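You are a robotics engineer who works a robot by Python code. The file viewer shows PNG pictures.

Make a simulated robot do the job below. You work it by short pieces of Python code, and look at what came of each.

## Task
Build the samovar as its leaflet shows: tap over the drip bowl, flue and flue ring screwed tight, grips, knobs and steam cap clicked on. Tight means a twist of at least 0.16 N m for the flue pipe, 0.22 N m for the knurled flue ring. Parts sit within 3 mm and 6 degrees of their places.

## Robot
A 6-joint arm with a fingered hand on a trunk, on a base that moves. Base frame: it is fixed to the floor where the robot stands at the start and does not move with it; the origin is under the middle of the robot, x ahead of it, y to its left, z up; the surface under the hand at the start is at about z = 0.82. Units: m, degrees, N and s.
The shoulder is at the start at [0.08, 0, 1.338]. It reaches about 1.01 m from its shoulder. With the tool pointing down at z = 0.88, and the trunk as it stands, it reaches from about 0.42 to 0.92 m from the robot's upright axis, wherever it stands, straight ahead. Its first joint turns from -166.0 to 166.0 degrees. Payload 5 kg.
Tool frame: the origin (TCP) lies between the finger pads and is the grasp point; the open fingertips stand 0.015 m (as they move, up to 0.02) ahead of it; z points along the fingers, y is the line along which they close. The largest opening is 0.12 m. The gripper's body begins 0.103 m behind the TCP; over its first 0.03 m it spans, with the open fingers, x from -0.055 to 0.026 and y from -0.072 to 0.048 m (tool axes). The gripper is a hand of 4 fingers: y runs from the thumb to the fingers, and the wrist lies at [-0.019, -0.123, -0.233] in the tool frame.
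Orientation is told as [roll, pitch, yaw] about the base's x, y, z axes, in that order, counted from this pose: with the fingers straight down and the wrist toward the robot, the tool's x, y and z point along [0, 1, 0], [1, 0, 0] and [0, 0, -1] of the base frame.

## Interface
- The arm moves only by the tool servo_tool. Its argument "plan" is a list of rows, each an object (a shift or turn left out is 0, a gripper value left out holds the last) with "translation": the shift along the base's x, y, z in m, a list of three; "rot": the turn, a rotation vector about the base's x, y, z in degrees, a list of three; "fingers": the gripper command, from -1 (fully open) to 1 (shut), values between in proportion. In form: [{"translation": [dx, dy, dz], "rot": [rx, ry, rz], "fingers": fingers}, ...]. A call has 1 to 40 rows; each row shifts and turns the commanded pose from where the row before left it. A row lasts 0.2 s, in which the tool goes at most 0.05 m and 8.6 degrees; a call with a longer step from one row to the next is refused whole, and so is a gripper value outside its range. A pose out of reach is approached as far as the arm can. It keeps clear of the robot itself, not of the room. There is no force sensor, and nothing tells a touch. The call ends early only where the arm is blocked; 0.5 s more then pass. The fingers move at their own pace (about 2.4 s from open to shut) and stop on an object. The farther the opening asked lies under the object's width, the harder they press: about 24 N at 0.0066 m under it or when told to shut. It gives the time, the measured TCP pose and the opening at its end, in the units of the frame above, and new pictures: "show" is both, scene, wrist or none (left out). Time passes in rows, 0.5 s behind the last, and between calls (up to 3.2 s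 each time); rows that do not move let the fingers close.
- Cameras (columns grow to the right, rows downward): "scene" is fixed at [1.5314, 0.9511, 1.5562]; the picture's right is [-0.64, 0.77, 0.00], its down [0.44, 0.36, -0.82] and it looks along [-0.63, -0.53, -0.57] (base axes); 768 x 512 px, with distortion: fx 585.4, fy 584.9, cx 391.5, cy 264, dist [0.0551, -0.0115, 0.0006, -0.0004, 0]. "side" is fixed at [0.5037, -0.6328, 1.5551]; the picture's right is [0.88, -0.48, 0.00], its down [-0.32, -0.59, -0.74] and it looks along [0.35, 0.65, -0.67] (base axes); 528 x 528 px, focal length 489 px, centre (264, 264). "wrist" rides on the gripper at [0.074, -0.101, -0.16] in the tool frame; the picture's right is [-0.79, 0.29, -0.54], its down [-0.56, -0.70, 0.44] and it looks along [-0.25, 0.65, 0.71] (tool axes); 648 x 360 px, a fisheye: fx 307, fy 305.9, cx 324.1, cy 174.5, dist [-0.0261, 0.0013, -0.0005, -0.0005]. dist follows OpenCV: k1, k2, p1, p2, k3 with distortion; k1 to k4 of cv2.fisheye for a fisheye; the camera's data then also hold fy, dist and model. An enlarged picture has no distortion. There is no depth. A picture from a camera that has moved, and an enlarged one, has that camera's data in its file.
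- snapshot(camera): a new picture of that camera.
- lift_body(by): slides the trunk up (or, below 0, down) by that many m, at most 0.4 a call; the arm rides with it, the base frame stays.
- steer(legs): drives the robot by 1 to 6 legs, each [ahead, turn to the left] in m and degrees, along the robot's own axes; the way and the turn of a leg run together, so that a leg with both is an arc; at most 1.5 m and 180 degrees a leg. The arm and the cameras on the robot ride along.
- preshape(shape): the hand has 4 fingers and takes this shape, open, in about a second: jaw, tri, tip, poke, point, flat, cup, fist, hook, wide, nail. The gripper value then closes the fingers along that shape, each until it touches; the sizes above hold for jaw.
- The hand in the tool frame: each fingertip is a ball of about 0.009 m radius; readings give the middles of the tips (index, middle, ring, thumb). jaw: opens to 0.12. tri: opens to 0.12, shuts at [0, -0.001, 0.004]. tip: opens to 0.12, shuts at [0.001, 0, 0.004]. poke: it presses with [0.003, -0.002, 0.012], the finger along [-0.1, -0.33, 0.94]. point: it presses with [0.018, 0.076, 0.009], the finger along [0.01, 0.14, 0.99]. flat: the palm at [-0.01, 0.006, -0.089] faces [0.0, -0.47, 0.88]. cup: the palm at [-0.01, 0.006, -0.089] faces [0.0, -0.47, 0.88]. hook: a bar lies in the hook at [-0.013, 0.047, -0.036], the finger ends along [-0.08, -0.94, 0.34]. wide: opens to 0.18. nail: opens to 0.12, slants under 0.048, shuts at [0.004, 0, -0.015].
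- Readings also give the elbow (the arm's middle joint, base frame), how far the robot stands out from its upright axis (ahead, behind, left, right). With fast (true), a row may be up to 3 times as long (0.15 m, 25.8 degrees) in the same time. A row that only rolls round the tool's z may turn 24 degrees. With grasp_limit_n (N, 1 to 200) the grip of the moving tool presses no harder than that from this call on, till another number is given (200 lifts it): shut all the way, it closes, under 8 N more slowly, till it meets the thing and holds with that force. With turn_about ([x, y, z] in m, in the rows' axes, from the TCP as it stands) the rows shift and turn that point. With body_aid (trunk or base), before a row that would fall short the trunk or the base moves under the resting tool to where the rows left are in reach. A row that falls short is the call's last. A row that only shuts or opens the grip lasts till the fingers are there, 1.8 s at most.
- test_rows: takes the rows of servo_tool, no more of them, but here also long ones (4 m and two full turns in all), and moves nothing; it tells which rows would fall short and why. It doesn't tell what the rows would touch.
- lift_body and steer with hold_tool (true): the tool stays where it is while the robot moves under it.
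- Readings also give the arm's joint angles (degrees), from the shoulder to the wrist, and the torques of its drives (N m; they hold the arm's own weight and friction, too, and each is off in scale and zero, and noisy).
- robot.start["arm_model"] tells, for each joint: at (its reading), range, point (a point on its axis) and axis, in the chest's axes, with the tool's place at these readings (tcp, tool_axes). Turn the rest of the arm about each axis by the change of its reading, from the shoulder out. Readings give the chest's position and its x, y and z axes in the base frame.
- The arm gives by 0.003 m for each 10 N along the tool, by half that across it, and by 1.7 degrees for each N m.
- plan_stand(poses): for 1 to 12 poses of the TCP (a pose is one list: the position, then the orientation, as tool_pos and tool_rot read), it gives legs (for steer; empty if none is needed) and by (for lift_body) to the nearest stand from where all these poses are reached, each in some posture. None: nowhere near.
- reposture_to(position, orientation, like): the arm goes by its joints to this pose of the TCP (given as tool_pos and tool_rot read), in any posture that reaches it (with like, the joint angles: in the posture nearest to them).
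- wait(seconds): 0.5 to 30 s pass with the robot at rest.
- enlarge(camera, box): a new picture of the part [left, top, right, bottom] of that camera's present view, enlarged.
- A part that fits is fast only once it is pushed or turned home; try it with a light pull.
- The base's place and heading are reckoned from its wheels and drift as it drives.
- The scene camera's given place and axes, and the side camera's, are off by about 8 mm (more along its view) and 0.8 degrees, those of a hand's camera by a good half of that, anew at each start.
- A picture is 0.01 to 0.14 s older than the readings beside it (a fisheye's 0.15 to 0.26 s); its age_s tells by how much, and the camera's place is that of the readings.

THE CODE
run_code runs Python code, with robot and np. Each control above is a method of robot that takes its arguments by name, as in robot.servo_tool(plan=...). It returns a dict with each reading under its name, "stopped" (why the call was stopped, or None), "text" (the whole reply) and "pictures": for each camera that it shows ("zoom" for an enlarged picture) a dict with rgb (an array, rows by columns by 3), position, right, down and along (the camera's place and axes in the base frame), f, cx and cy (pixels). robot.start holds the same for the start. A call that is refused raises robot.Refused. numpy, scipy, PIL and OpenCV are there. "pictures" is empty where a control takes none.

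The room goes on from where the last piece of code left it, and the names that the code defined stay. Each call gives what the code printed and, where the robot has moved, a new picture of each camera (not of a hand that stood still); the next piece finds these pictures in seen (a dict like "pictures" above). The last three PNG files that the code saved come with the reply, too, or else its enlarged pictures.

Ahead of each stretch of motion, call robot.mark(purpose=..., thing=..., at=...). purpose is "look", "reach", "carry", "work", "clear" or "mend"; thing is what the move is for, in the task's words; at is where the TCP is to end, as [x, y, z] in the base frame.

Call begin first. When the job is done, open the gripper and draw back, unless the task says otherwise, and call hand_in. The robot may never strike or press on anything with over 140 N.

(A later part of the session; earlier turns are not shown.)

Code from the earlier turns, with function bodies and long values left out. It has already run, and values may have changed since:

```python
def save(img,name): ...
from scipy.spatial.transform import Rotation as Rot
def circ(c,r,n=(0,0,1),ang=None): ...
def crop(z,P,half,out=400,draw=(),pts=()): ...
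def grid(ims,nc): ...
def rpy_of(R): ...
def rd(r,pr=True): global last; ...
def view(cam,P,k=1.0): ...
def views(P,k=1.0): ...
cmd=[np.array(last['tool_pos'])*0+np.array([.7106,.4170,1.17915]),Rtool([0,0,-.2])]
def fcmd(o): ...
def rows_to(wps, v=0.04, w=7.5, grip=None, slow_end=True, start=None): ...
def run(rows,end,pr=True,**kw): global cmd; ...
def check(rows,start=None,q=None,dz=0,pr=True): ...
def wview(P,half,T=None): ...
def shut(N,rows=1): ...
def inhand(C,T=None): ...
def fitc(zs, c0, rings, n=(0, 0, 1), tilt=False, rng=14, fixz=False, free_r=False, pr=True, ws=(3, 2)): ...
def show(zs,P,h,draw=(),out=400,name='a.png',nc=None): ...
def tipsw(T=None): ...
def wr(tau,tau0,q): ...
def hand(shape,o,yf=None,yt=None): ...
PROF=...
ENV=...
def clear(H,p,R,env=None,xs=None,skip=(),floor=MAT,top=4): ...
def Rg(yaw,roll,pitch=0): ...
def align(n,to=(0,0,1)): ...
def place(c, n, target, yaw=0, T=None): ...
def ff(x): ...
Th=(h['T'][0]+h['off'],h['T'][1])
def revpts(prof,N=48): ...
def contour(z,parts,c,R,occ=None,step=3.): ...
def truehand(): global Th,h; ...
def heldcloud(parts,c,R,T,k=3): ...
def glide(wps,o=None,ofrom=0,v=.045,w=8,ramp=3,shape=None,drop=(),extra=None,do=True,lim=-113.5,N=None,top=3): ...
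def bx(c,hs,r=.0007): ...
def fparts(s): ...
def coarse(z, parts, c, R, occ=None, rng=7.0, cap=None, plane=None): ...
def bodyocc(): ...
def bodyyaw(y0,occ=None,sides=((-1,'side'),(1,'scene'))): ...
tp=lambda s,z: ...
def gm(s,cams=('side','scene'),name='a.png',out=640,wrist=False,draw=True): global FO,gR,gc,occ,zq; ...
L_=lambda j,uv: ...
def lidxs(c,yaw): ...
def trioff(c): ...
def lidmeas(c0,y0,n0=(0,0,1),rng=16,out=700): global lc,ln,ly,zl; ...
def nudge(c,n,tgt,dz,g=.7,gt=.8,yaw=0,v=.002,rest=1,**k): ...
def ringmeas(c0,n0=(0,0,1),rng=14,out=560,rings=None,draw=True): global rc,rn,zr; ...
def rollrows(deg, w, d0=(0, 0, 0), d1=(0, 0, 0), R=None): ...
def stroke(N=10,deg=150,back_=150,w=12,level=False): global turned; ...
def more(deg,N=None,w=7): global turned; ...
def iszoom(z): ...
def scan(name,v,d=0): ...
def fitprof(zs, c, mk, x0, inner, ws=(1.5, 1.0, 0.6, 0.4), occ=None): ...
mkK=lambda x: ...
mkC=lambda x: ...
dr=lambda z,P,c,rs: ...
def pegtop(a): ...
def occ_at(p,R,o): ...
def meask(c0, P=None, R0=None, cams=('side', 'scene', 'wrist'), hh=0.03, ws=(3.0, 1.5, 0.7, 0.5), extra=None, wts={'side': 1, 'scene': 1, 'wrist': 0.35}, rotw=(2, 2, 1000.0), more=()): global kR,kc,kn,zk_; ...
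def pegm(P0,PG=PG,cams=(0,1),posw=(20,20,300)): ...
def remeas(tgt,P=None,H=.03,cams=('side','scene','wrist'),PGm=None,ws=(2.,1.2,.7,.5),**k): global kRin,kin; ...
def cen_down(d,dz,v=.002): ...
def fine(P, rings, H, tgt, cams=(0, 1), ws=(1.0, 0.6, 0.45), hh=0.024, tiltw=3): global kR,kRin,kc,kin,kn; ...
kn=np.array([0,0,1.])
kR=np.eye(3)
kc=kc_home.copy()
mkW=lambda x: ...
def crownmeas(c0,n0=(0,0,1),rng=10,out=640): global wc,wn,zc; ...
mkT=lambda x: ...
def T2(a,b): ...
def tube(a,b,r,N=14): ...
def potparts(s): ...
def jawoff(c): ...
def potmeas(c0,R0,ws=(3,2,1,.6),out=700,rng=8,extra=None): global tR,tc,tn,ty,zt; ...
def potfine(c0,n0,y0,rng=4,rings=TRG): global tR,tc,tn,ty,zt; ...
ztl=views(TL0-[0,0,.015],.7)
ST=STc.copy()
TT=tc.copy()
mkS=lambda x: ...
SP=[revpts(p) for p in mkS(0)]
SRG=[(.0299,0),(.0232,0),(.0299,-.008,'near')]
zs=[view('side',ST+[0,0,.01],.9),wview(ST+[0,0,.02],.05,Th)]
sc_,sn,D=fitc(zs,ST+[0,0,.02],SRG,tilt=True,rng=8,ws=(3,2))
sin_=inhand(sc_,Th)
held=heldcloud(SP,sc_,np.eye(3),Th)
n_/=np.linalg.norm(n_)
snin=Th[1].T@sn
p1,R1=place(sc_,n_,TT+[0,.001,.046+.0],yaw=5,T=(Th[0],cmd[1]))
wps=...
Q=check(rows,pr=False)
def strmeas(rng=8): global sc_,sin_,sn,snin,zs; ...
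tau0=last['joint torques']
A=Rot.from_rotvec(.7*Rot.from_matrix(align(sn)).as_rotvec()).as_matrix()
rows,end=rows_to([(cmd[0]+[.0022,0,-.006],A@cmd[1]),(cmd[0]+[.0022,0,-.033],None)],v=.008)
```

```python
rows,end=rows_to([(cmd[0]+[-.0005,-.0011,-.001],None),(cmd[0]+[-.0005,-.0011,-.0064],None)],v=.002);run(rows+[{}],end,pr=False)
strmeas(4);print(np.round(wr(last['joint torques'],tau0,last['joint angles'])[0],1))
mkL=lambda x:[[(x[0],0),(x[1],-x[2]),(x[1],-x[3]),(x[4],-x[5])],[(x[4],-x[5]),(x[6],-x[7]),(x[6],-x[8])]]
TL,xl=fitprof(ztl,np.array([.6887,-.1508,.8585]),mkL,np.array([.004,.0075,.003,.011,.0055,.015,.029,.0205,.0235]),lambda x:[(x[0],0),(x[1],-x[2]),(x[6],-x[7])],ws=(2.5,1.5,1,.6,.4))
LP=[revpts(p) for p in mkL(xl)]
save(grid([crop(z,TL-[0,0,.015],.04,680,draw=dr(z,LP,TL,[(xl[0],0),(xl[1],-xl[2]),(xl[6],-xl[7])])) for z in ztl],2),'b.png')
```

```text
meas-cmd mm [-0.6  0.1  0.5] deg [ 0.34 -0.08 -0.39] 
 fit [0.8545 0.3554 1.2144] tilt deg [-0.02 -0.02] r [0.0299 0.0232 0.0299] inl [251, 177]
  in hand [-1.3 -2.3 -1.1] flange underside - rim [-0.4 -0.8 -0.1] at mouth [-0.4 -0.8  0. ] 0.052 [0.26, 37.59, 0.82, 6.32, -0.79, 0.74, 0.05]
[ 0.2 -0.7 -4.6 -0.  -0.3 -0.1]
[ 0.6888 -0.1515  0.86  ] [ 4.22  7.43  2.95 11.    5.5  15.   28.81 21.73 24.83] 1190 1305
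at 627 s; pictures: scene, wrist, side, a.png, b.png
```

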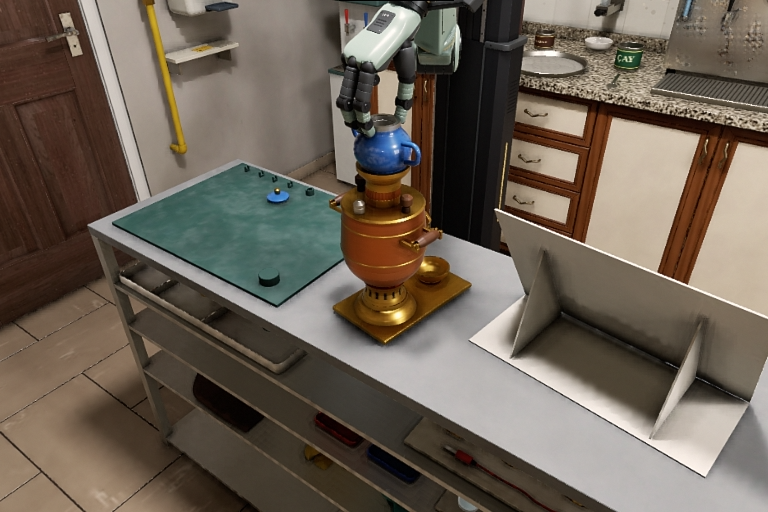

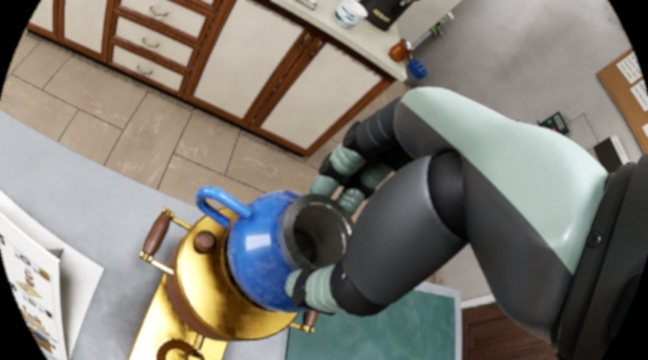

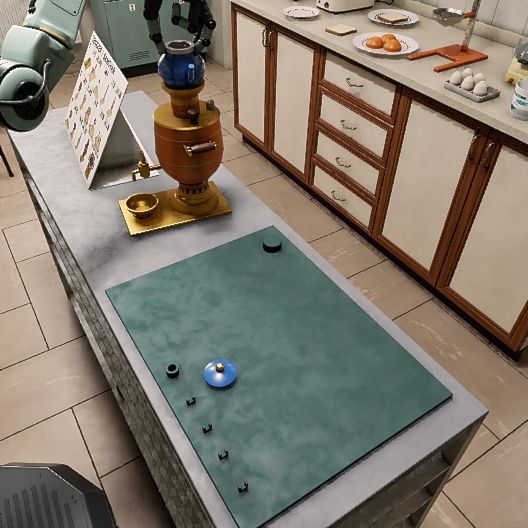

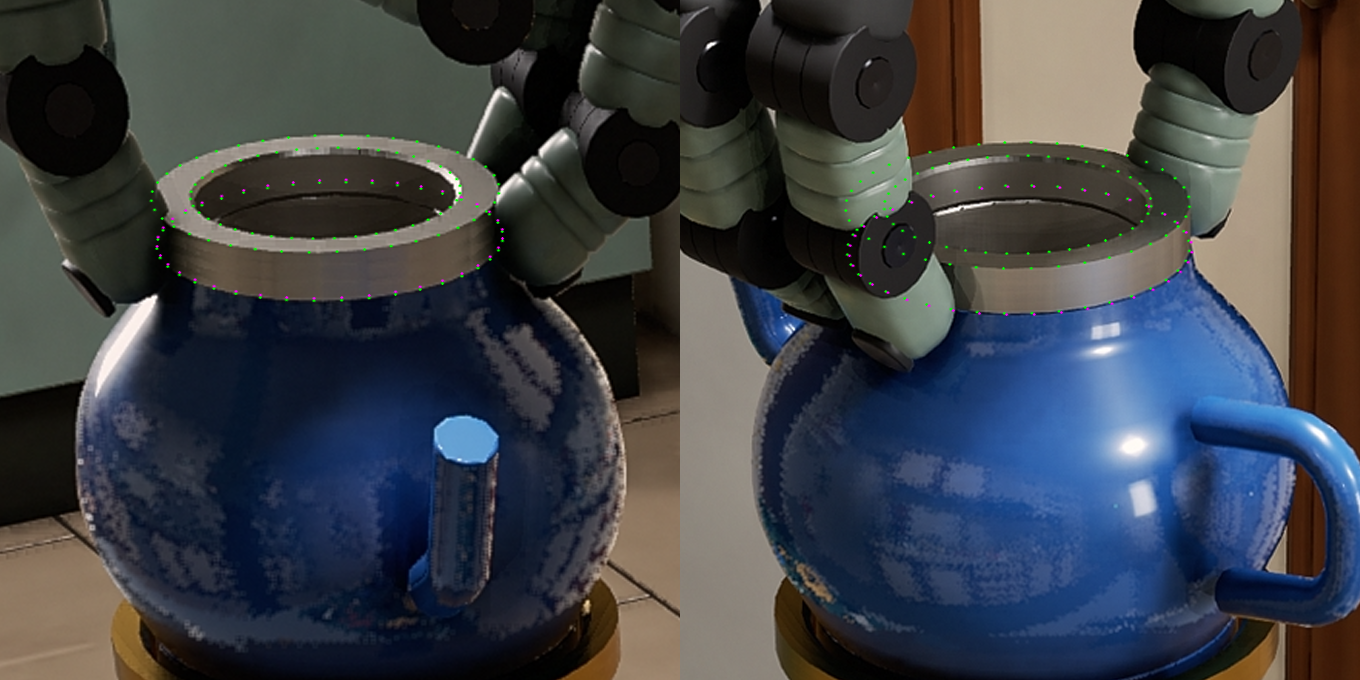

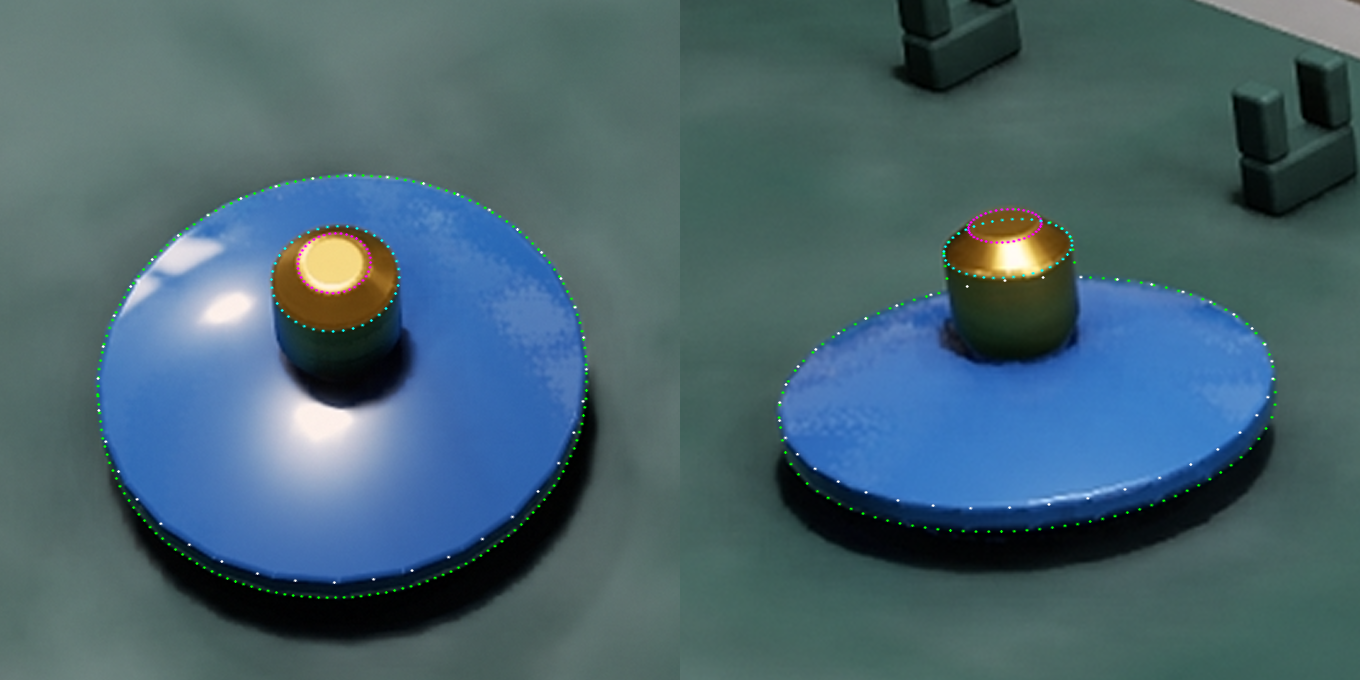

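```python
STT=sc_.copy();ENV['strainerT']=('strainer',STT-[0,0,.046])
PROF['tlid']=[(.022,0),(.022,.006),(.029,.006),(.029,.009),(.0165,.0132),(.0074,.0155),(.0074,.0277),(.004,.0307)];ENV['tlid']=('tlid',TL-[0,0,.0307])
Rk=Rg(-25,0);LG=TL-[0,0,.0066];pL=LG+[0,0,.0045]+Rk@np.array([.001,-.002,0])-[0,0,.0012]
print(clear(hand('tri',.028),pL+[0,0,.0012],Rk,top=4))
wps=[(cmd[0]+[.002,0,.03],cmd[1]),(np.array([.875,.28,1.245]),Rg(-8,0)),(np.array([.85,.12,1.13]),Rg(-12,0)),(pL+[.012,.025,.09],Rk),(pL+[0,0,.05],Rk),(pL+[0,0,.016],Rk)]
last_o=last['opening'];last['opening']=.076
rows,end=glide(wps,o=.028,ofrom=7,v=.042,ramp=4,do=False,top=5);Q=check(rows,pr=False);print(Q[:,5].round(),Q[:,3].round());last['opening']=last_o
```

```text
[(3.5, 'tlid', 'midT'), (14.4, 'floor', 'idxT'), (38.4, 'kh', 'th'), (43.1, 'hold0', 'thT')]
22 rows; qmin [ -35.    2.   75.  -27. -110.    7.] qmax [ 17.  62. 120.  -4. -78.  30.] step 5.0 err 0.0 OK
 sweep [(4.2, 'strainerT', 'thT', 0), (5.7, 'teapotT', 'thT', 0), (17.8, 'pot', 'thT', 4), (24.9, 'kh', 'thT', 21), (25.4, 'tlid', 'midT', 21)]
 sweep [(10.4, 'tlid', 'midT', 14), (29.2, 'floor', 'idxT', 14), (44.1, 'kh', 'thT', 14), (48.0, 'hold0', 'thT', 14), (84.6, 'pot', 'th', 0)]
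[-106. -107. -109. -109. -110. -110. -110. -109. -108. -107. -106. -105. -103. -101.  -99.  -96.  -92.  -88.  -83.  -80.  -78.  -78.] [ 75.  75.  79.  83.  88.  93.  96. 100. 103. 106. 110. 113. 116. 118. 119. 120. 120. 119. 117. 114. 113. 113.]
at 627 s; pictures: none, as the robot has not moved
```

```python
robot.mark(purpose='clear',thing='strainer',at=[float(x) for x in cmd[0]+[0,0,.03]])
run([{'fingers':fcmd(.078)}],cmd,pr=False);print(last['opening'],last['fingertips']);assert last['opening']>.072
robot.mark(purpose='reach',thing='teapot lid',at=[float(x) for x in pL])
wps[0]=(cmd[0]+[-.001,0,.03],cmd[1])
glide(wps,o=.028,ofrom=7,v=.042,ramp=4)
d,tw=trioff(LG)
zs=views(TL,.7);zw=wview(TL-[0,0,.01],.045,Th)
save(grid([crop(z,TL-[0,0,.003],.04,520,draw=[contour(z,LP,TL,np.eye(3),None,step=4)[0]+TL,tw[[0,1,3]]]) for z in zs+[zw]],3),'a.png')
zq=views(STT-[0,0,.02],1.);STT,n_,D=fitc(zq,STT,SRG,tilt=True,rng=4,ws=(3,2))
```

```text
meas-cmd mm [ 0.3 -0.7 -0.8] deg [ 0.26  0.04 -0.39] 
0.0756 [[0.0121, 0.047, 0.0038], [-0.011, 0.047, 0.005], [-0.0329, -0.009, -0.0662], [-0.0005, -0.0488, 0.0028]]
22 rows; qmin [ -35.    2.   75.  -27. -110.    7.] qmax [ 17.  61. 120.  -4. -78.  30.] step 5.0 err 0.0 OK
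 sweep [(4.6, 'strainerT', 'thT', 0), (5.8, 'teapotT', 'thT', 0), (17.8, 'pot', 'thT', 4)]
 sweep [(10.4, 'tlid', 'midT', 14), (29.2, 'floor', 'idxT', 14), (44.1, 'kh', 'thT', 14)]
 meas-cmd mm [-0.4 -2.3  0.4] deg [ 0.1  -0.27 -0.3 ] 
 open 0.0308 [[0.0104, 0.0231, 0.0047], [-0.0111, 0.0228, 0.0037], [-0.033, -0.0088, -0.0649], [0.0002, -0.0238, 0.0028]]
 tips mid-part mm [-2.8  1.3 16.4] tool axes [ -0.   -3.  -16.4] heights [15.4 16.3 17.1] hand off [-0.7  1.7  0.2] 4
 fit [0.8544 0.3555 1.2145] tilt deg [-0.02 -0.02] r [0.0299 0.0232 0.0299] inl [259, 259]
at 633 s; pictures: scene, wrist, side, a.png
```

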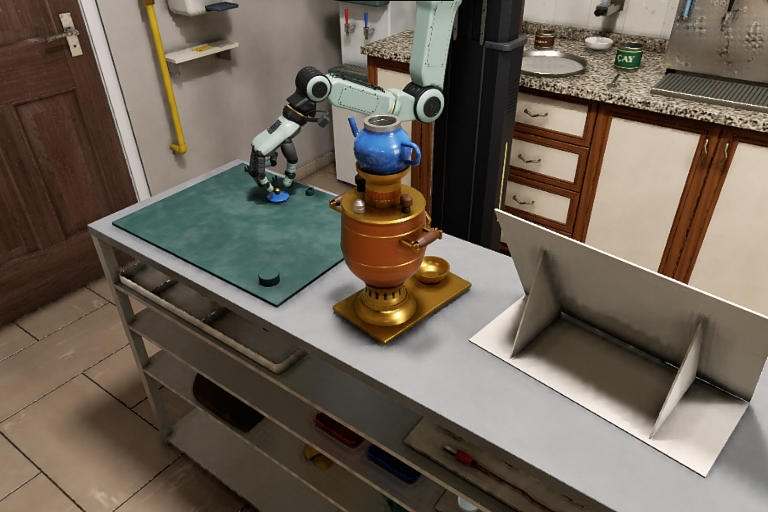

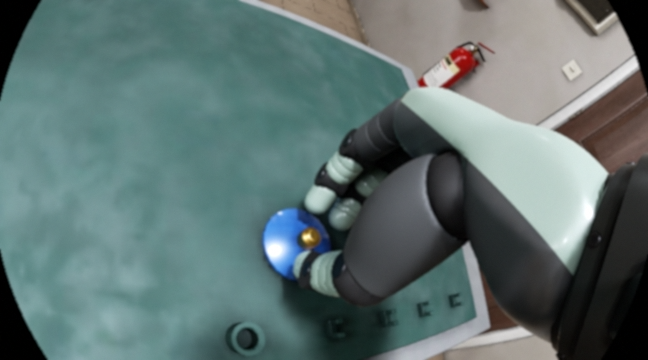

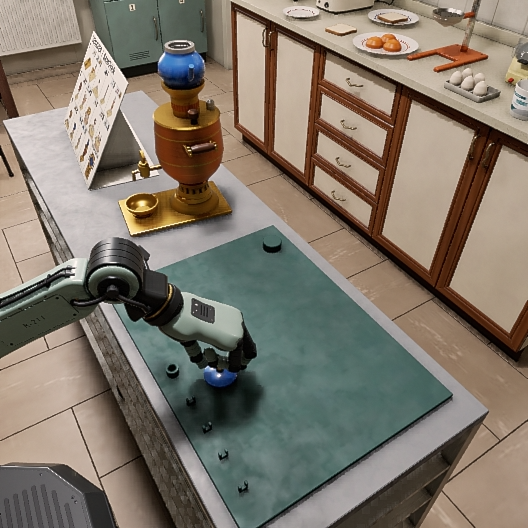

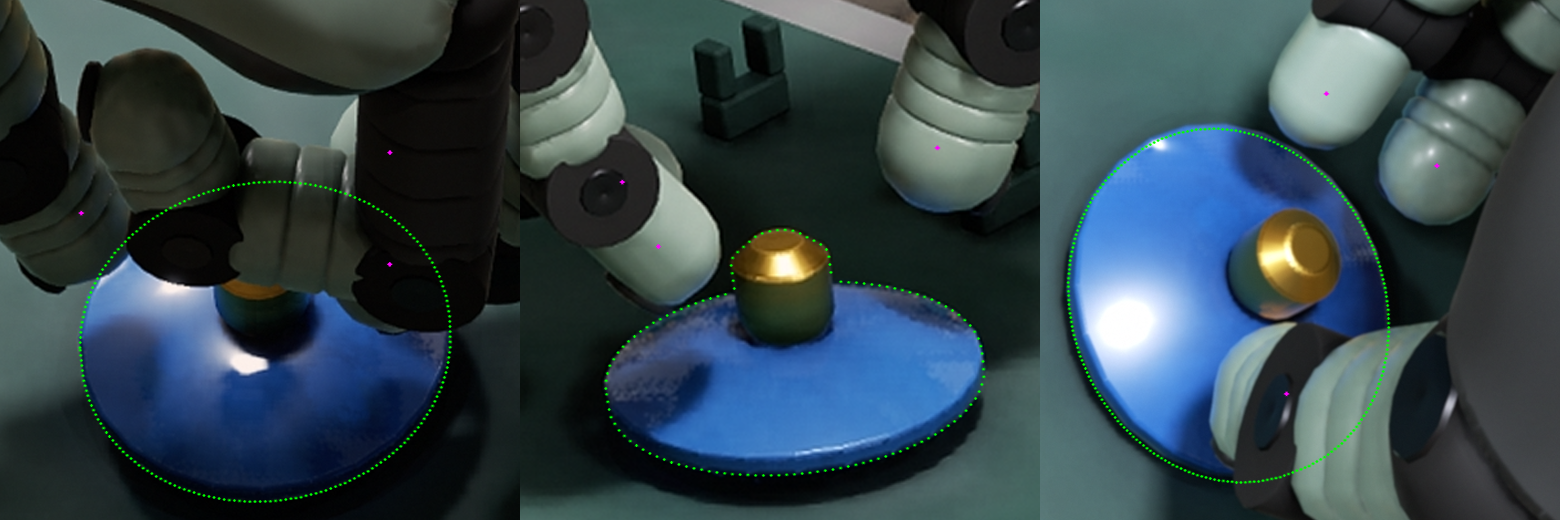

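```python
dd=cmd[1]@np.array([-.0002,.0004,0])+[0,0,-.0163]
rows,end=rows_to([(cmd[0]+dd*[1,1,.45],None),(cmd[0]+dd,None)],v=.008);run(rows,end,pr=False)
d,tw=trioff(LG)
assert -.0011<d[2]<.0007 and np.hypot(*d[:2])<.004
shut(6);assert last['fingertips'][3][1]<-.0105 or last['fingertips'][1][1]>.0095
robot.mark(purpose='carry',thing='teapot lid',at=[float(x) for x in STT+[0,0,.023]])
rows,end=rows_to([(cmd[0]+[0,0,.02],None)],v=.008);run(rows+[{}],end,pr=False);print(last['opening'],last['fingertips'])
LRG=[(xl[0],0),(xl[1],-xl[2],'near'),(xl[6],-xl[7])]
meask(TL+[0,0,.02],P=LP,cams=('side','scene','wrist'),wts={'side':1,'scene':1,'wrist':.5},ws=(2.5,1.5,.7,.5),hh=.04)
```

```text
meas-cmd mm [ 0.3 -0.9  2.1] deg [ 0.1  -0.27 -0.3 ] 
 tips mid-part mm [-2.6  1.1  0.7] tool axes [-0.2 -2.8 -0.7] heights [-0.4  0.5  1.3] hand off [-1.4  0.5 -0.9] 4
t 635.9 pos [0.688, -0.1521, 0.8573] rot [0.1, -0.4, -25.4] open 0.0119 stop None 
 q [17.8, 1.0, 0.0, 110.9, -4.5, -74.6, 7.1] tau [-0.52, 13.86, 0.4, 7.76, -0.09, 0.53, 0.01] chest [0.13, -0.0003, 1.4068] 
 tips [[0.011, 0.0086, 0.0044], [-0.0116, 0.0096, 0.006], [-0.033, -0.0088, -0.0649], [-0.0001, -0.0249, 0.0034]]
 meas-cmd mm [ 0.3 -2.   0.9] deg [-0.08 -0.4  -0.4 ] 
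 meas-cmd mm [-0.3 -1.2  2.1] deg [ 0.1  -0.27 -0.3 ] 
0.0067 [[0.0112, 0.0057, 0.0046], [-0.0108, 0.0064, 0.0045], [-0.0331, -0.0056, -0.0752], [0.0009, -0.0184, 0.0029]]
  part [ 0.686  -0.1497  0.8788] tilt [-2.83  4.7 ] yaw 0.12 inl [(53, 83), (101, 128), (50, 55)]
  in hand [ 0.8 -1.1 -1. ] axis in hand [ 3.2 -4.4] open 0.0067
at 637 s; pictures: scene, wrist, side, a.png
```

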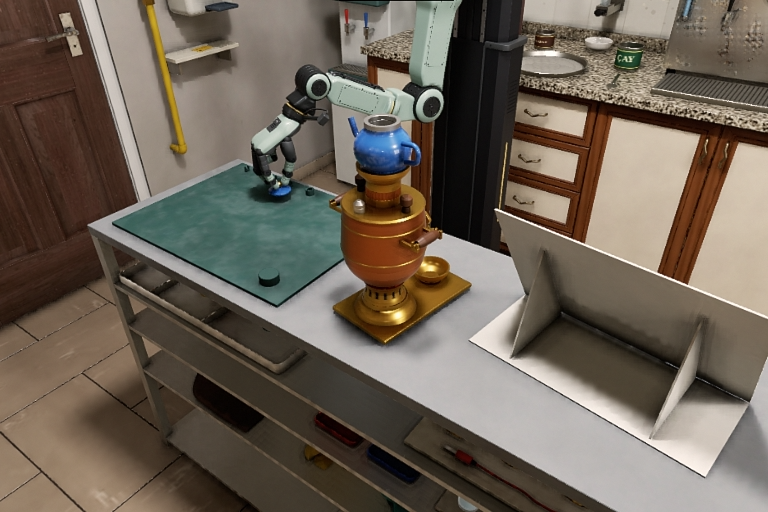

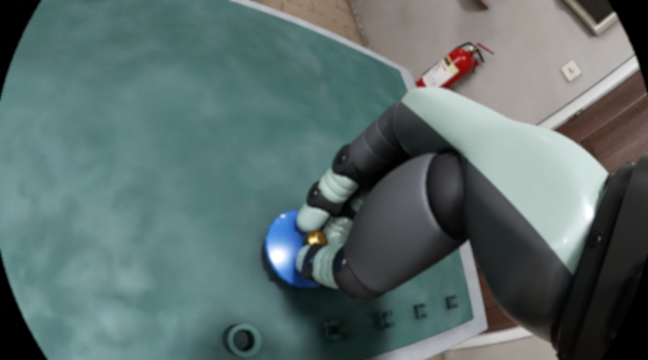

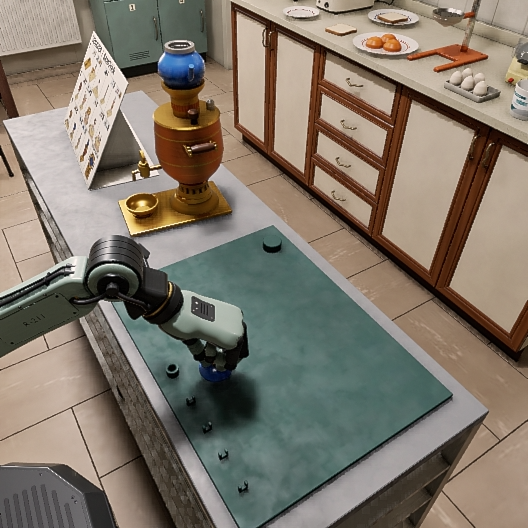

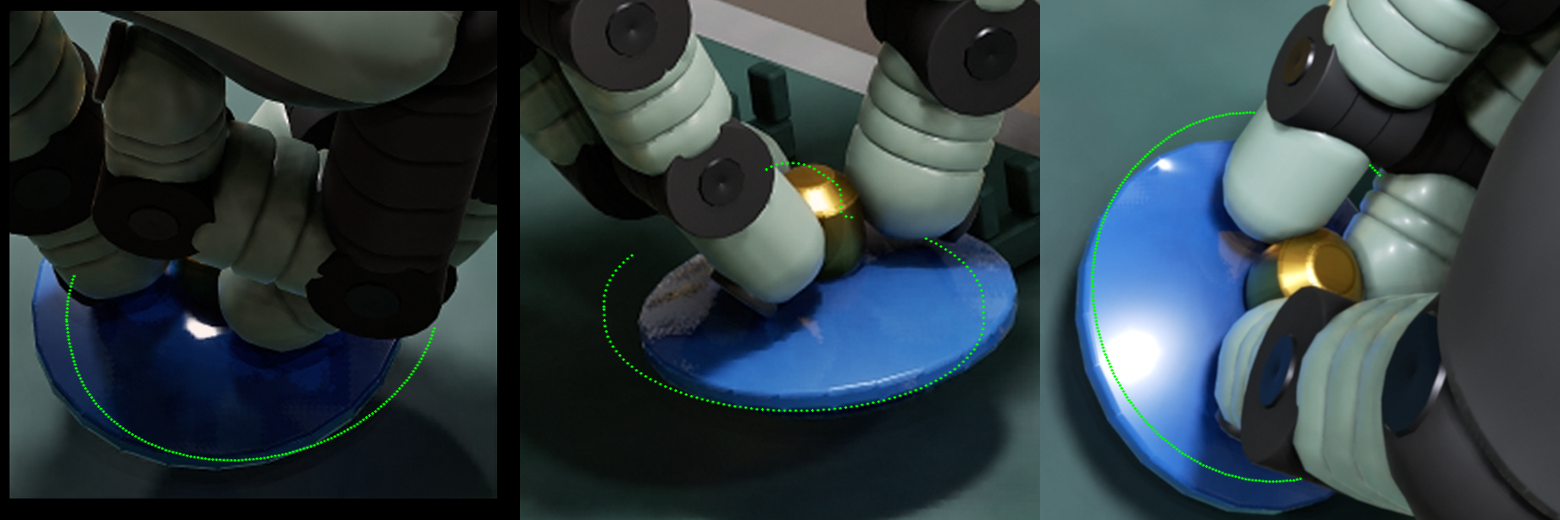

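```python
c0=TL+[0,0,.02]-cmd[1][:,1]*.006
zq=views(c0-[0,0,.015],.7)
c_,n_,D=fitc(zq,c0,[(xl[6],-xl[7]),(xl[6],-xl[8],'near')],tilt=True,rng=12,ws=(4,3,2))
meask(c_,P=LP,R0=align(n_).T,cams=('side','scene','wrist'),wts={'side':1,'scene':1,'wrist':.5},ws=(1.5,.7,.5),hh=.04)
tw=tipsw(Th);loc=(tw-kc)@kR;print('tips: depth under top',np.round(loc[:,2]*1e3,1),'radius',np.round(np.hypot(*loc[:,:2].T)*1e3,1))
print(robot.test_rows(plan=[{}])['text'],np.round(tipsw(),4))
```

```text
fit [ 0.6833 -0.1489  0.8777] tilt deg [ 1.33 -0.37] r [0.0288 0.0288] inl [63, 88]
  part [ 0.683  -0.1493  0.8776] tilt [ 1.05 -0.74] yaw 0.0 inl [(113, 147), (189, 195), (160, 160)]
  in hand [-0.1 -4.   0.2] axis in hand [-0.   1.5] open 0.0067
tips: depth under top [-4.1 -4.  75.4 -3.1] radius [14.9 15.  33.2 14.4]
every row is in reach
fingertips at the last pose, as now bent (base frame): [[0.698, -0.144, 0.872], [0.688, -0.163, 0.873], [0.668, -0.178, 0.952], [0.671, -0.143, 0.874]] [[ 0.6974 -0.1436  0.874 ]
 [ 0.6886 -0.1638  0.874 ]
 [ 0.6678 -0.179   0.9536]
 [ 0.6712 -0.1426  0.8755]]
at 637 s; pictures: scene, wrist, side, a.png
```

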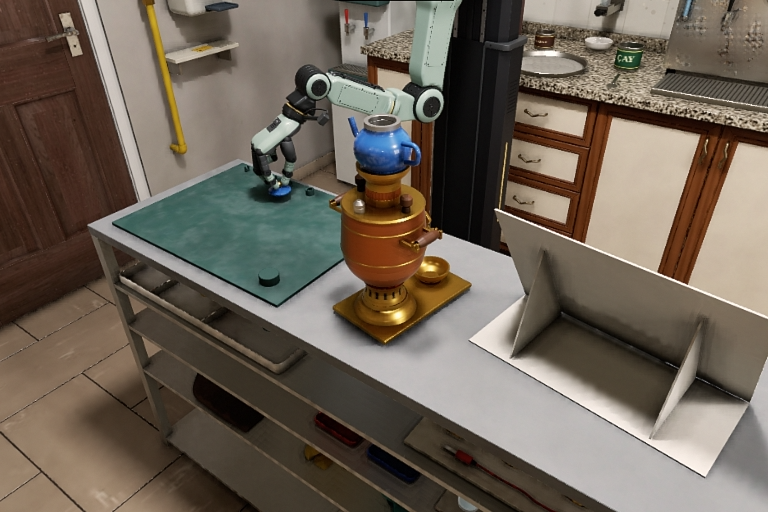

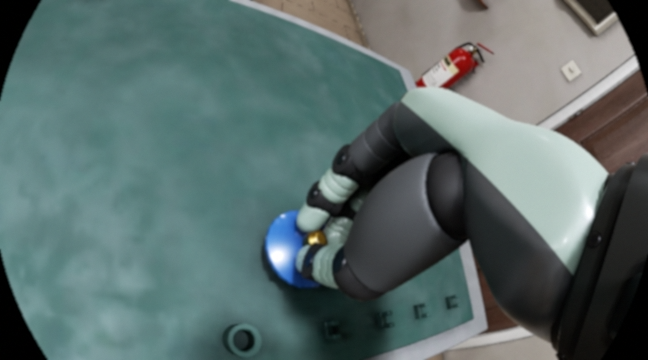

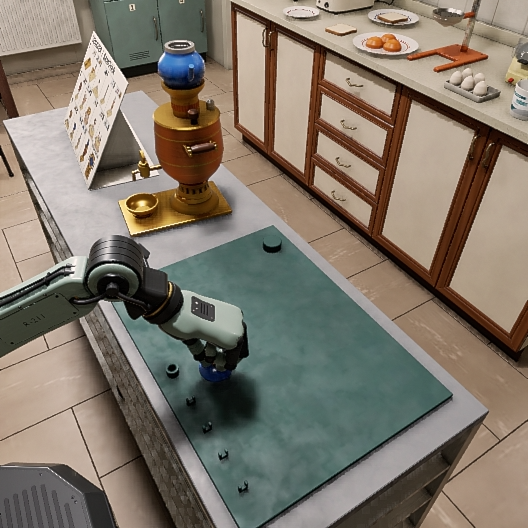

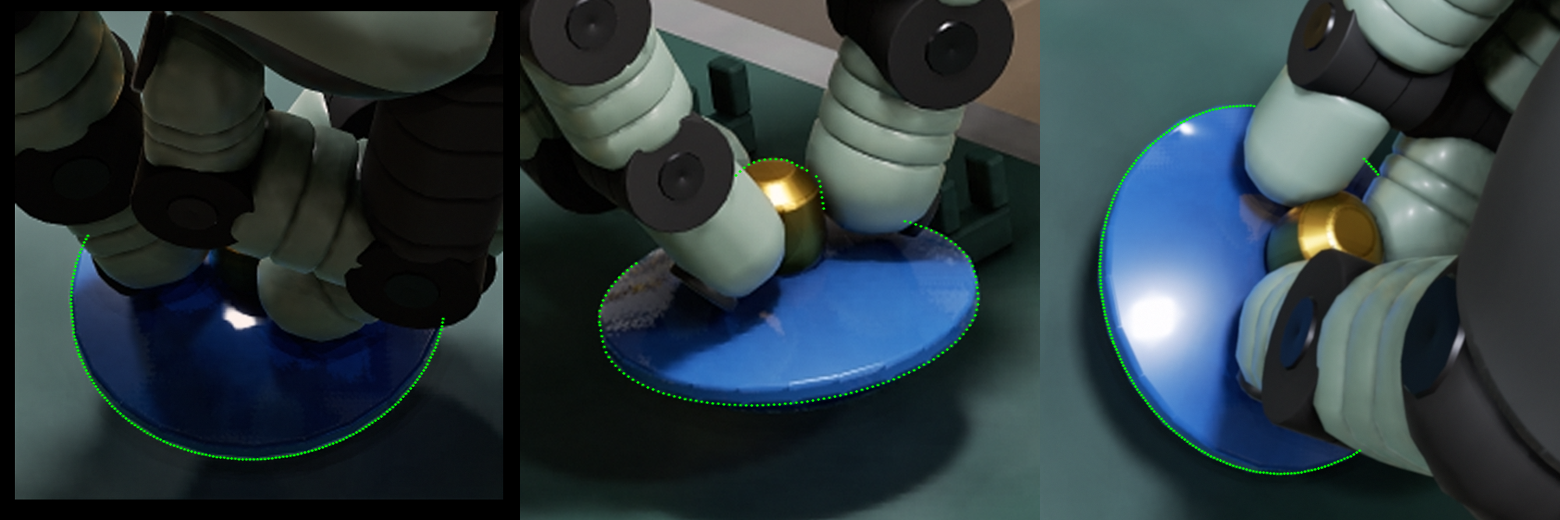

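```python
robot.mark(purpose='mend',thing='teapot lid',at=[float(x) for x in cmd[0]-[0,0,.021]])
tau0=last['joint torques'];kin=inhand(kc,Th);c_old=kc.copy()
rows,end=rows_to([(cmd[0]+[0,0,-.0178],None)],v=.007);run(rows,end,pr=False)
rows,end=rows_to([(cmd[0]+[0,0,-.005],None)],v=.002);run([{}]+rows+[{}],end,pr=False,grasp_limit_n=1)
meask(np.r_[c_old[:2],.860],P=LP,cams=('side','scene','wrist'),wts={'side':1,'scene':1,'wrist':.5},ws=(2.,1.2,.7,.5),hh=.04)
tw=tipsw(Th);loc=(tw-kc)@kR;print('tips: depth under top',np.round(loc[:,2]*1e3,1),'radius',np.round(np.hypot(*loc[:,:2].T)*1e3,1),np.round(wr(last['joint torques'],tau0,last['joint angles'])[0],1))
```

```text
meas-cmd mm [ 0.5 -1.1  1.7] deg [ 0.1  -0.27 -0.3 ] 
 meas-cmd mm [ 1.2 -2.9  4.8] deg [ 0.02 -0.67 -0.3 ] 
  part [ 0.6839 -0.1489  0.86  ] tilt [-0.24 -0.38] yaw -0.0 inl [(137, 145), (187, 195), (118, 118)]
  in hand [ 0.2 -5.3 -1. ] axis in hand [-0.1  0.5] open 0.006
tips: depth under top [-5.  -4.1 68.3 -4.7] radius [17.5 15.5 33.5 15.5] [-3.5  0.7 -5.7 -0.3 -0.7  0. ]
at 640 s; pictures: scene, wrist, side, a.png
```

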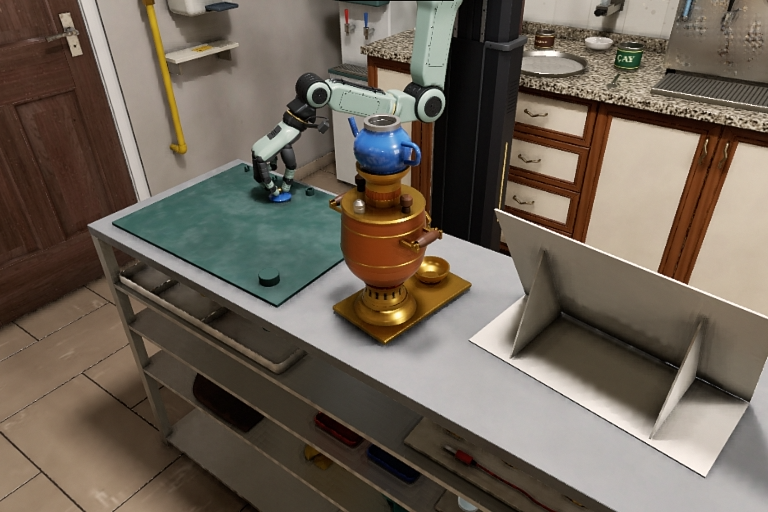

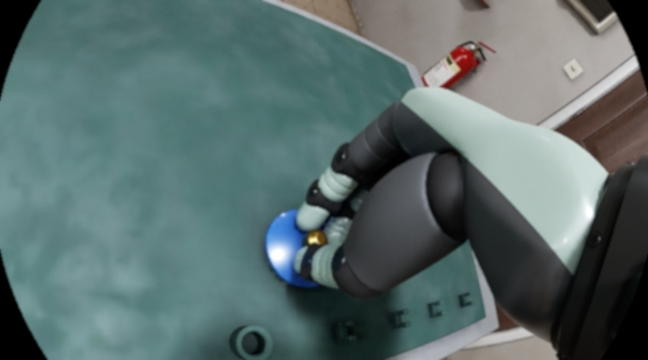

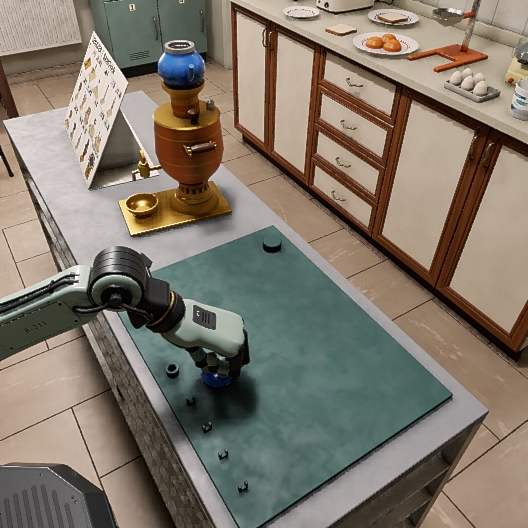

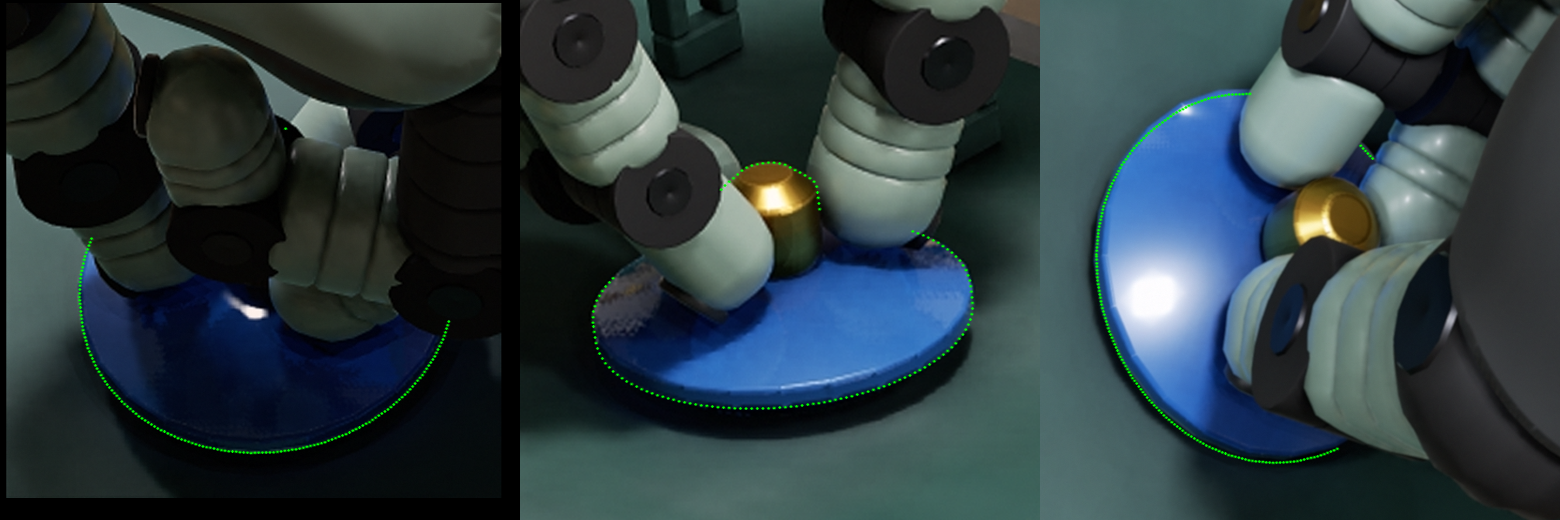

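```python
TL=kc.copy();LG=TL-[0,0,.007]
dd=cmd[1]@np.array([0,-.006,0])+[0,0,.0008]
rows=[{'fingers':fcmd(.028)},{'translation':[float(x) for x in dd/2]},{'translation':[float(x) for x in dd/2]},{}]
run(rows,[cmd[0]+dd,cmd[1]],pr=False,grasp_limit_n=8);print(last['opening'],last['fingertips'])
meask(TL,P=LP,cams=('side','scene','wrist'),wts={'side':1,'scene':1,'wrist':.5},ws=(2.,1.2,.7,.5),hh=.04)
tw=tipsw(Th);loc=(tw-kc)@kR;print('tips: depth under top',np.round(loc[:,2]*1e3,1),'radius',np.round(np.hypot(*loc[:,:2].T)*1e3,1),np.round(wr(last['joint torques'],tau0,last['joint angles'])[0],1))
```

```text
meas-cmd mm [ 1.1 -1.8  1. ] deg [ 0.01 -0.22 -0.3 ] 
0.0279 [[0.0128, 0.0229, 0.0057], [-0.0121, 0.0234, 0.0047], [-0.0326, -0.0075, -0.066], [0.0002, -0.0245, 0.0039]]
  part [ 0.6819 -0.1476  0.86  ] tilt [-0.09 -0.25] yaw -0.0 inl [(136, 142), (188, 204), (121, 121)]
  in hand [ 1.4  0.1 -3.9] axis in hand [-0.2  0.2] open 0.0279
tips: depth under top [-9.5 -8.4 62.2 -7.9] radius [25.6 27.  34.7 24.6] [-1.2 -0.8 -1.1  0.2 -0.1  0.2]
at 642 s; pictures: scene, wrist, side, a.png
```

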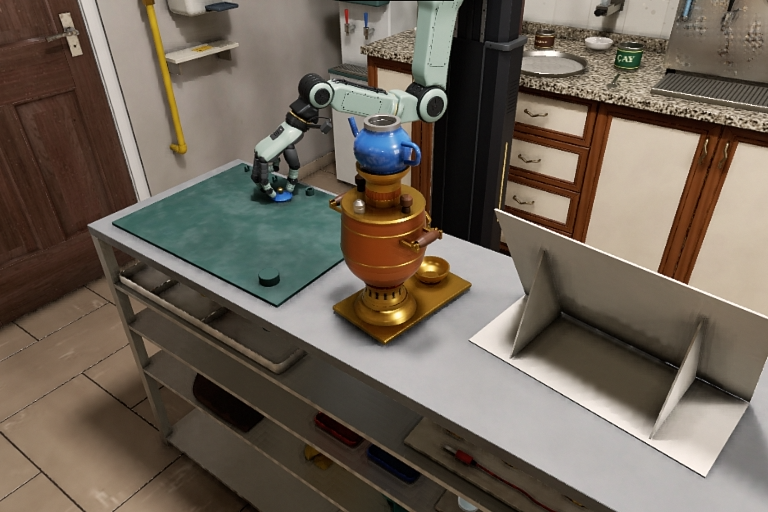

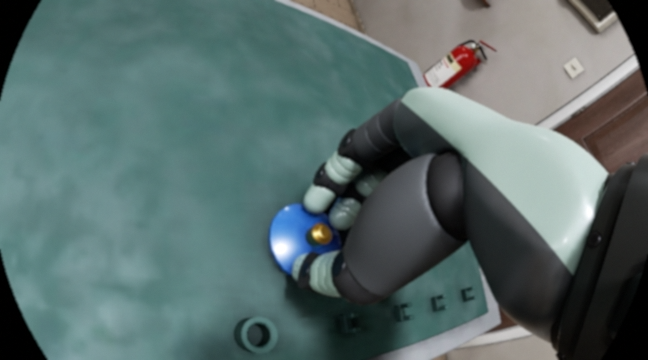

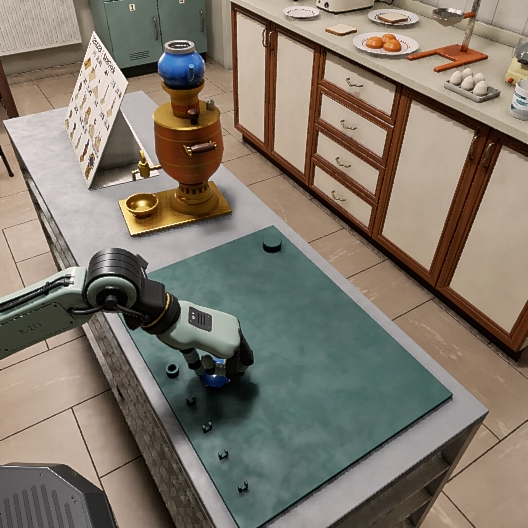

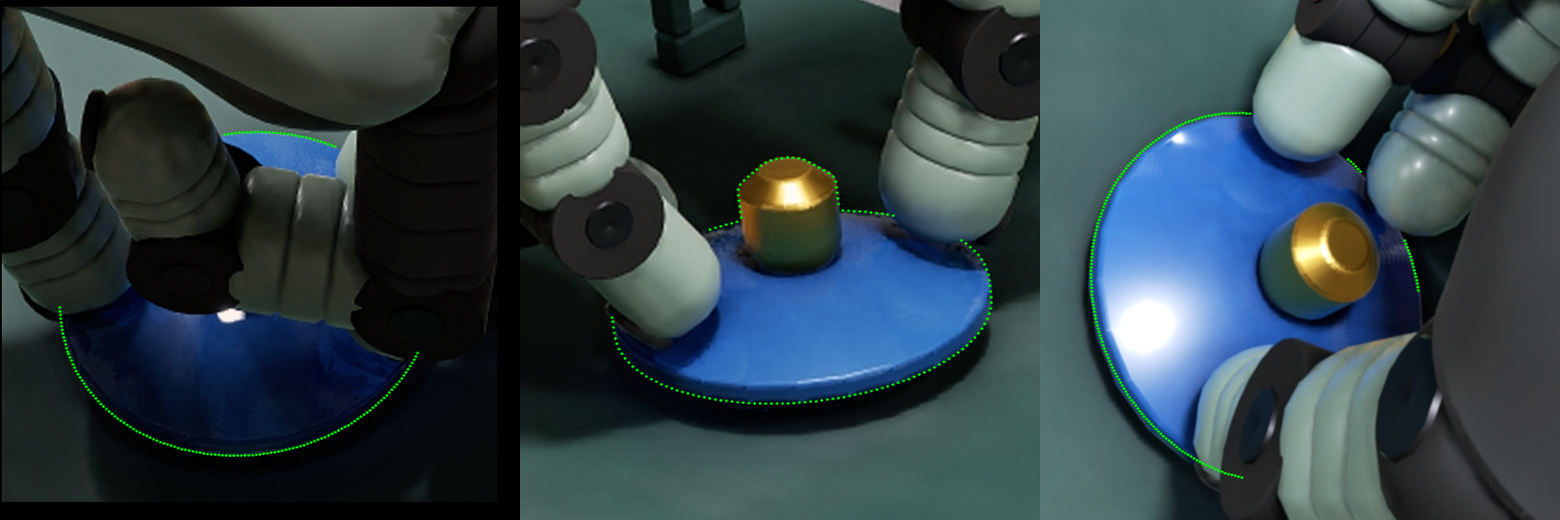

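```python
TL=kc.copy()
dd=cmd[1]@np.array([.0009,-.0012,0])+[0,0,.0016]
run([{'translation':[float(x) for x in dd]},{},{'fingers':1.0},{},{}],[cmd[0]+dd,cmd[1]],pr=False,grasp_limit_n=8);print(last['opening'],last['fingertips'])
def lidhold(c0,n0=(0,0,1),cams=('side','scene','wrist')):
    global tw
    zq=views(c0-[0,0,.015],.7);c_,n_,D=fitc(zq,c0,[(xl[6],-xl[7]),(xl[6],-xl[8],'near')],n=n0,tilt=True,rng=14,ws=(4,3,2),pr=False)
    meask(c_,P=LP,R0=align(n_).T,cams=cams,wts={'side':1,'scene':1,'wrist':.5},ws=(1.5,.7,.5),hh=.04)
    tw=tipsw(Th);loc=(tw-kc)@kR;print('tips: depth under top',np.round(loc[:,2]*1e3,1),'radius',np.round(np.hypot(*loc[:,:2].T)*1e3,1),np.round(wr(last['joint torques'],tau0,last['joint angles'])[0],1))
lidhold(TL)
```

```text
meas-cmd mm [ 0.2 -3.4  5.2] deg [-0.12 -0.49 -0.4 ] 
0.0059 [[0.0121, 0.0071, 0.0054], [-0.0116, 0.01, 0.0055], [-0.0326, -0.0075, -0.066], [-0.0006, -0.0206, 0.0043]]
  part [ 0.6774 -0.1468  0.8589] tilt [-4.19  1.31] yaw 0.03 inl [(99, 121), (127, 165), (131, 131)]
  in hand [-0.4 -4.2  0.9] axis in hand [-0.5 -3.9] open 0.0059
tips: depth under top [-5.3 -5.4 67.3 -2.3] radius [16.6 17.9 31.6 16.6] [-2.8  2.9 -6.  -0.5 -0.7 -0.1]
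at 644 s; pictures: scene, wrist, side, a.png
```

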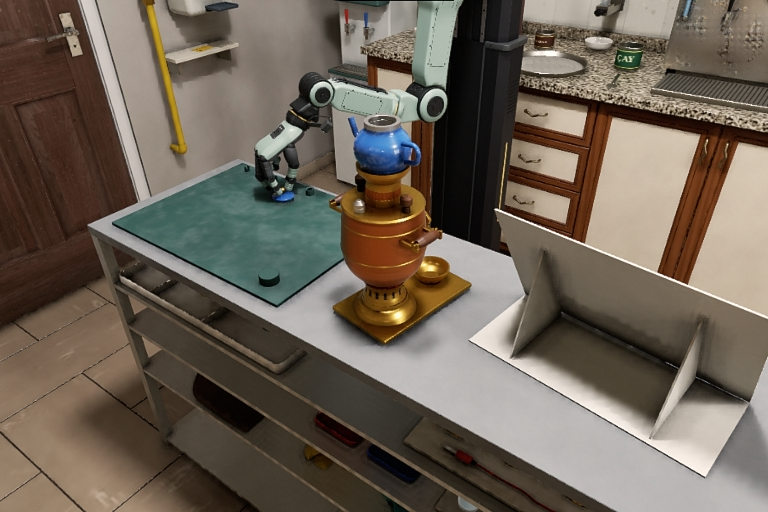

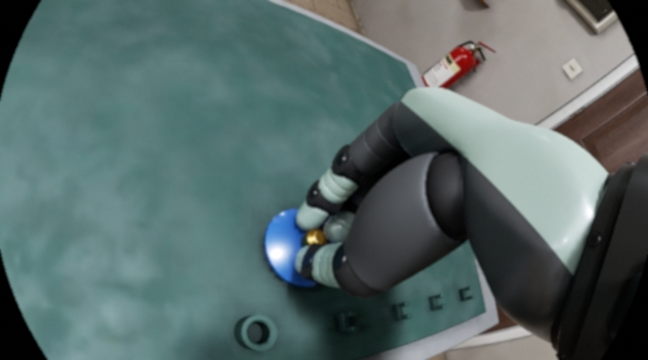

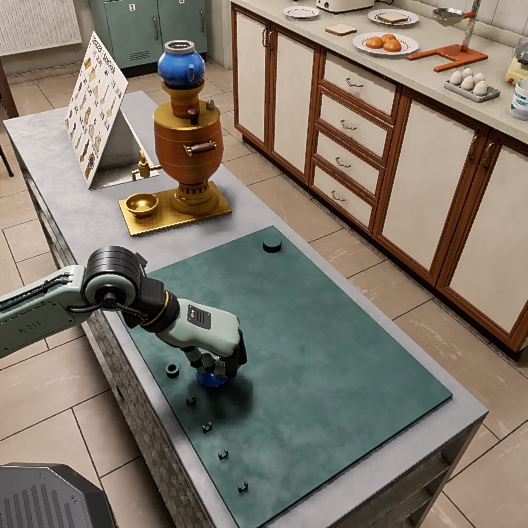

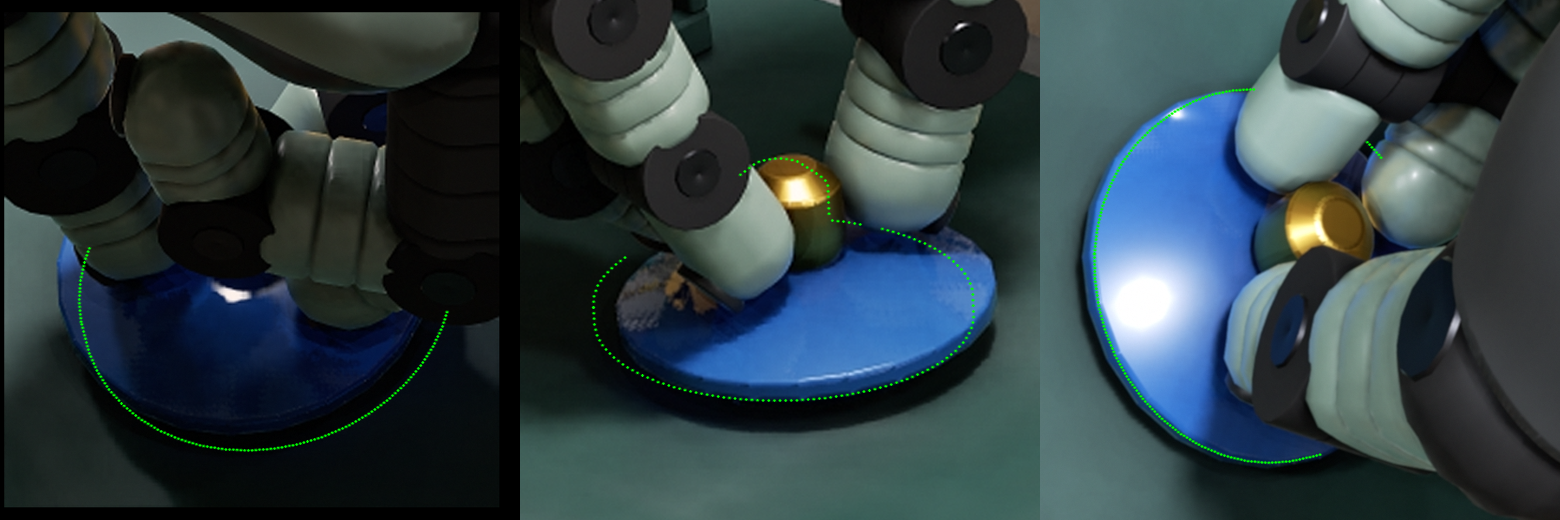

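```python
c0=np.r_[(Th[0]+Th[1]@np.array([.001,-.006,0]))[:2],.860]
zq=views(c0-[0,0,.015],.5);c_,n_,D=fitc(zq,c0,[(xl[6],-xl[7]),(xl[6],-xl[8],'near')],fixz=True,rng=24,ws=(4,3,2))
meask(c_,P=LP,cams=('side','scene','wrist'),wts={'side':1,'scene':1,'wrist':.5},ws=(1.,.7,.5),hh=.04)
tw=tipsw(Th);loc=(tw-kc)@kR;print('tips: depth under top',np.round(loc[:,2]*1e3,1),'radius',np.round(np.hypot(*loc[:,:2].T)*1e3,1))
z=view('scene',kc-[0,0,.008],.35);save(crop(z,kc-[0,0,.008],.032,1000,draw=[circ(kc-[0,0,xl[2]],xl[1],kn)[::3],tw[[0,1,3]]]),'b.png')
```

```text
fit [ 0.677  -0.1442  0.86  ] tilt deg [ 0. -0.] r [0.0288 0.0288] inl [54, 83]
  part [ 0.677  -0.1443  0.8601] tilt [-0.07 -0.37] yaw -0.0 inl [(136, 143), (187, 198), (127, 127)]
  in hand [ 1.6 -5.7 -0.3] axis in hand [-0.3  0.6] open 0.0059
tips: depth under top [-5.6 -5.5 65.9 -4.7] radius [16.5 20.6 34.  15.1]
at 644 s; pictures: a.png, b.png
```

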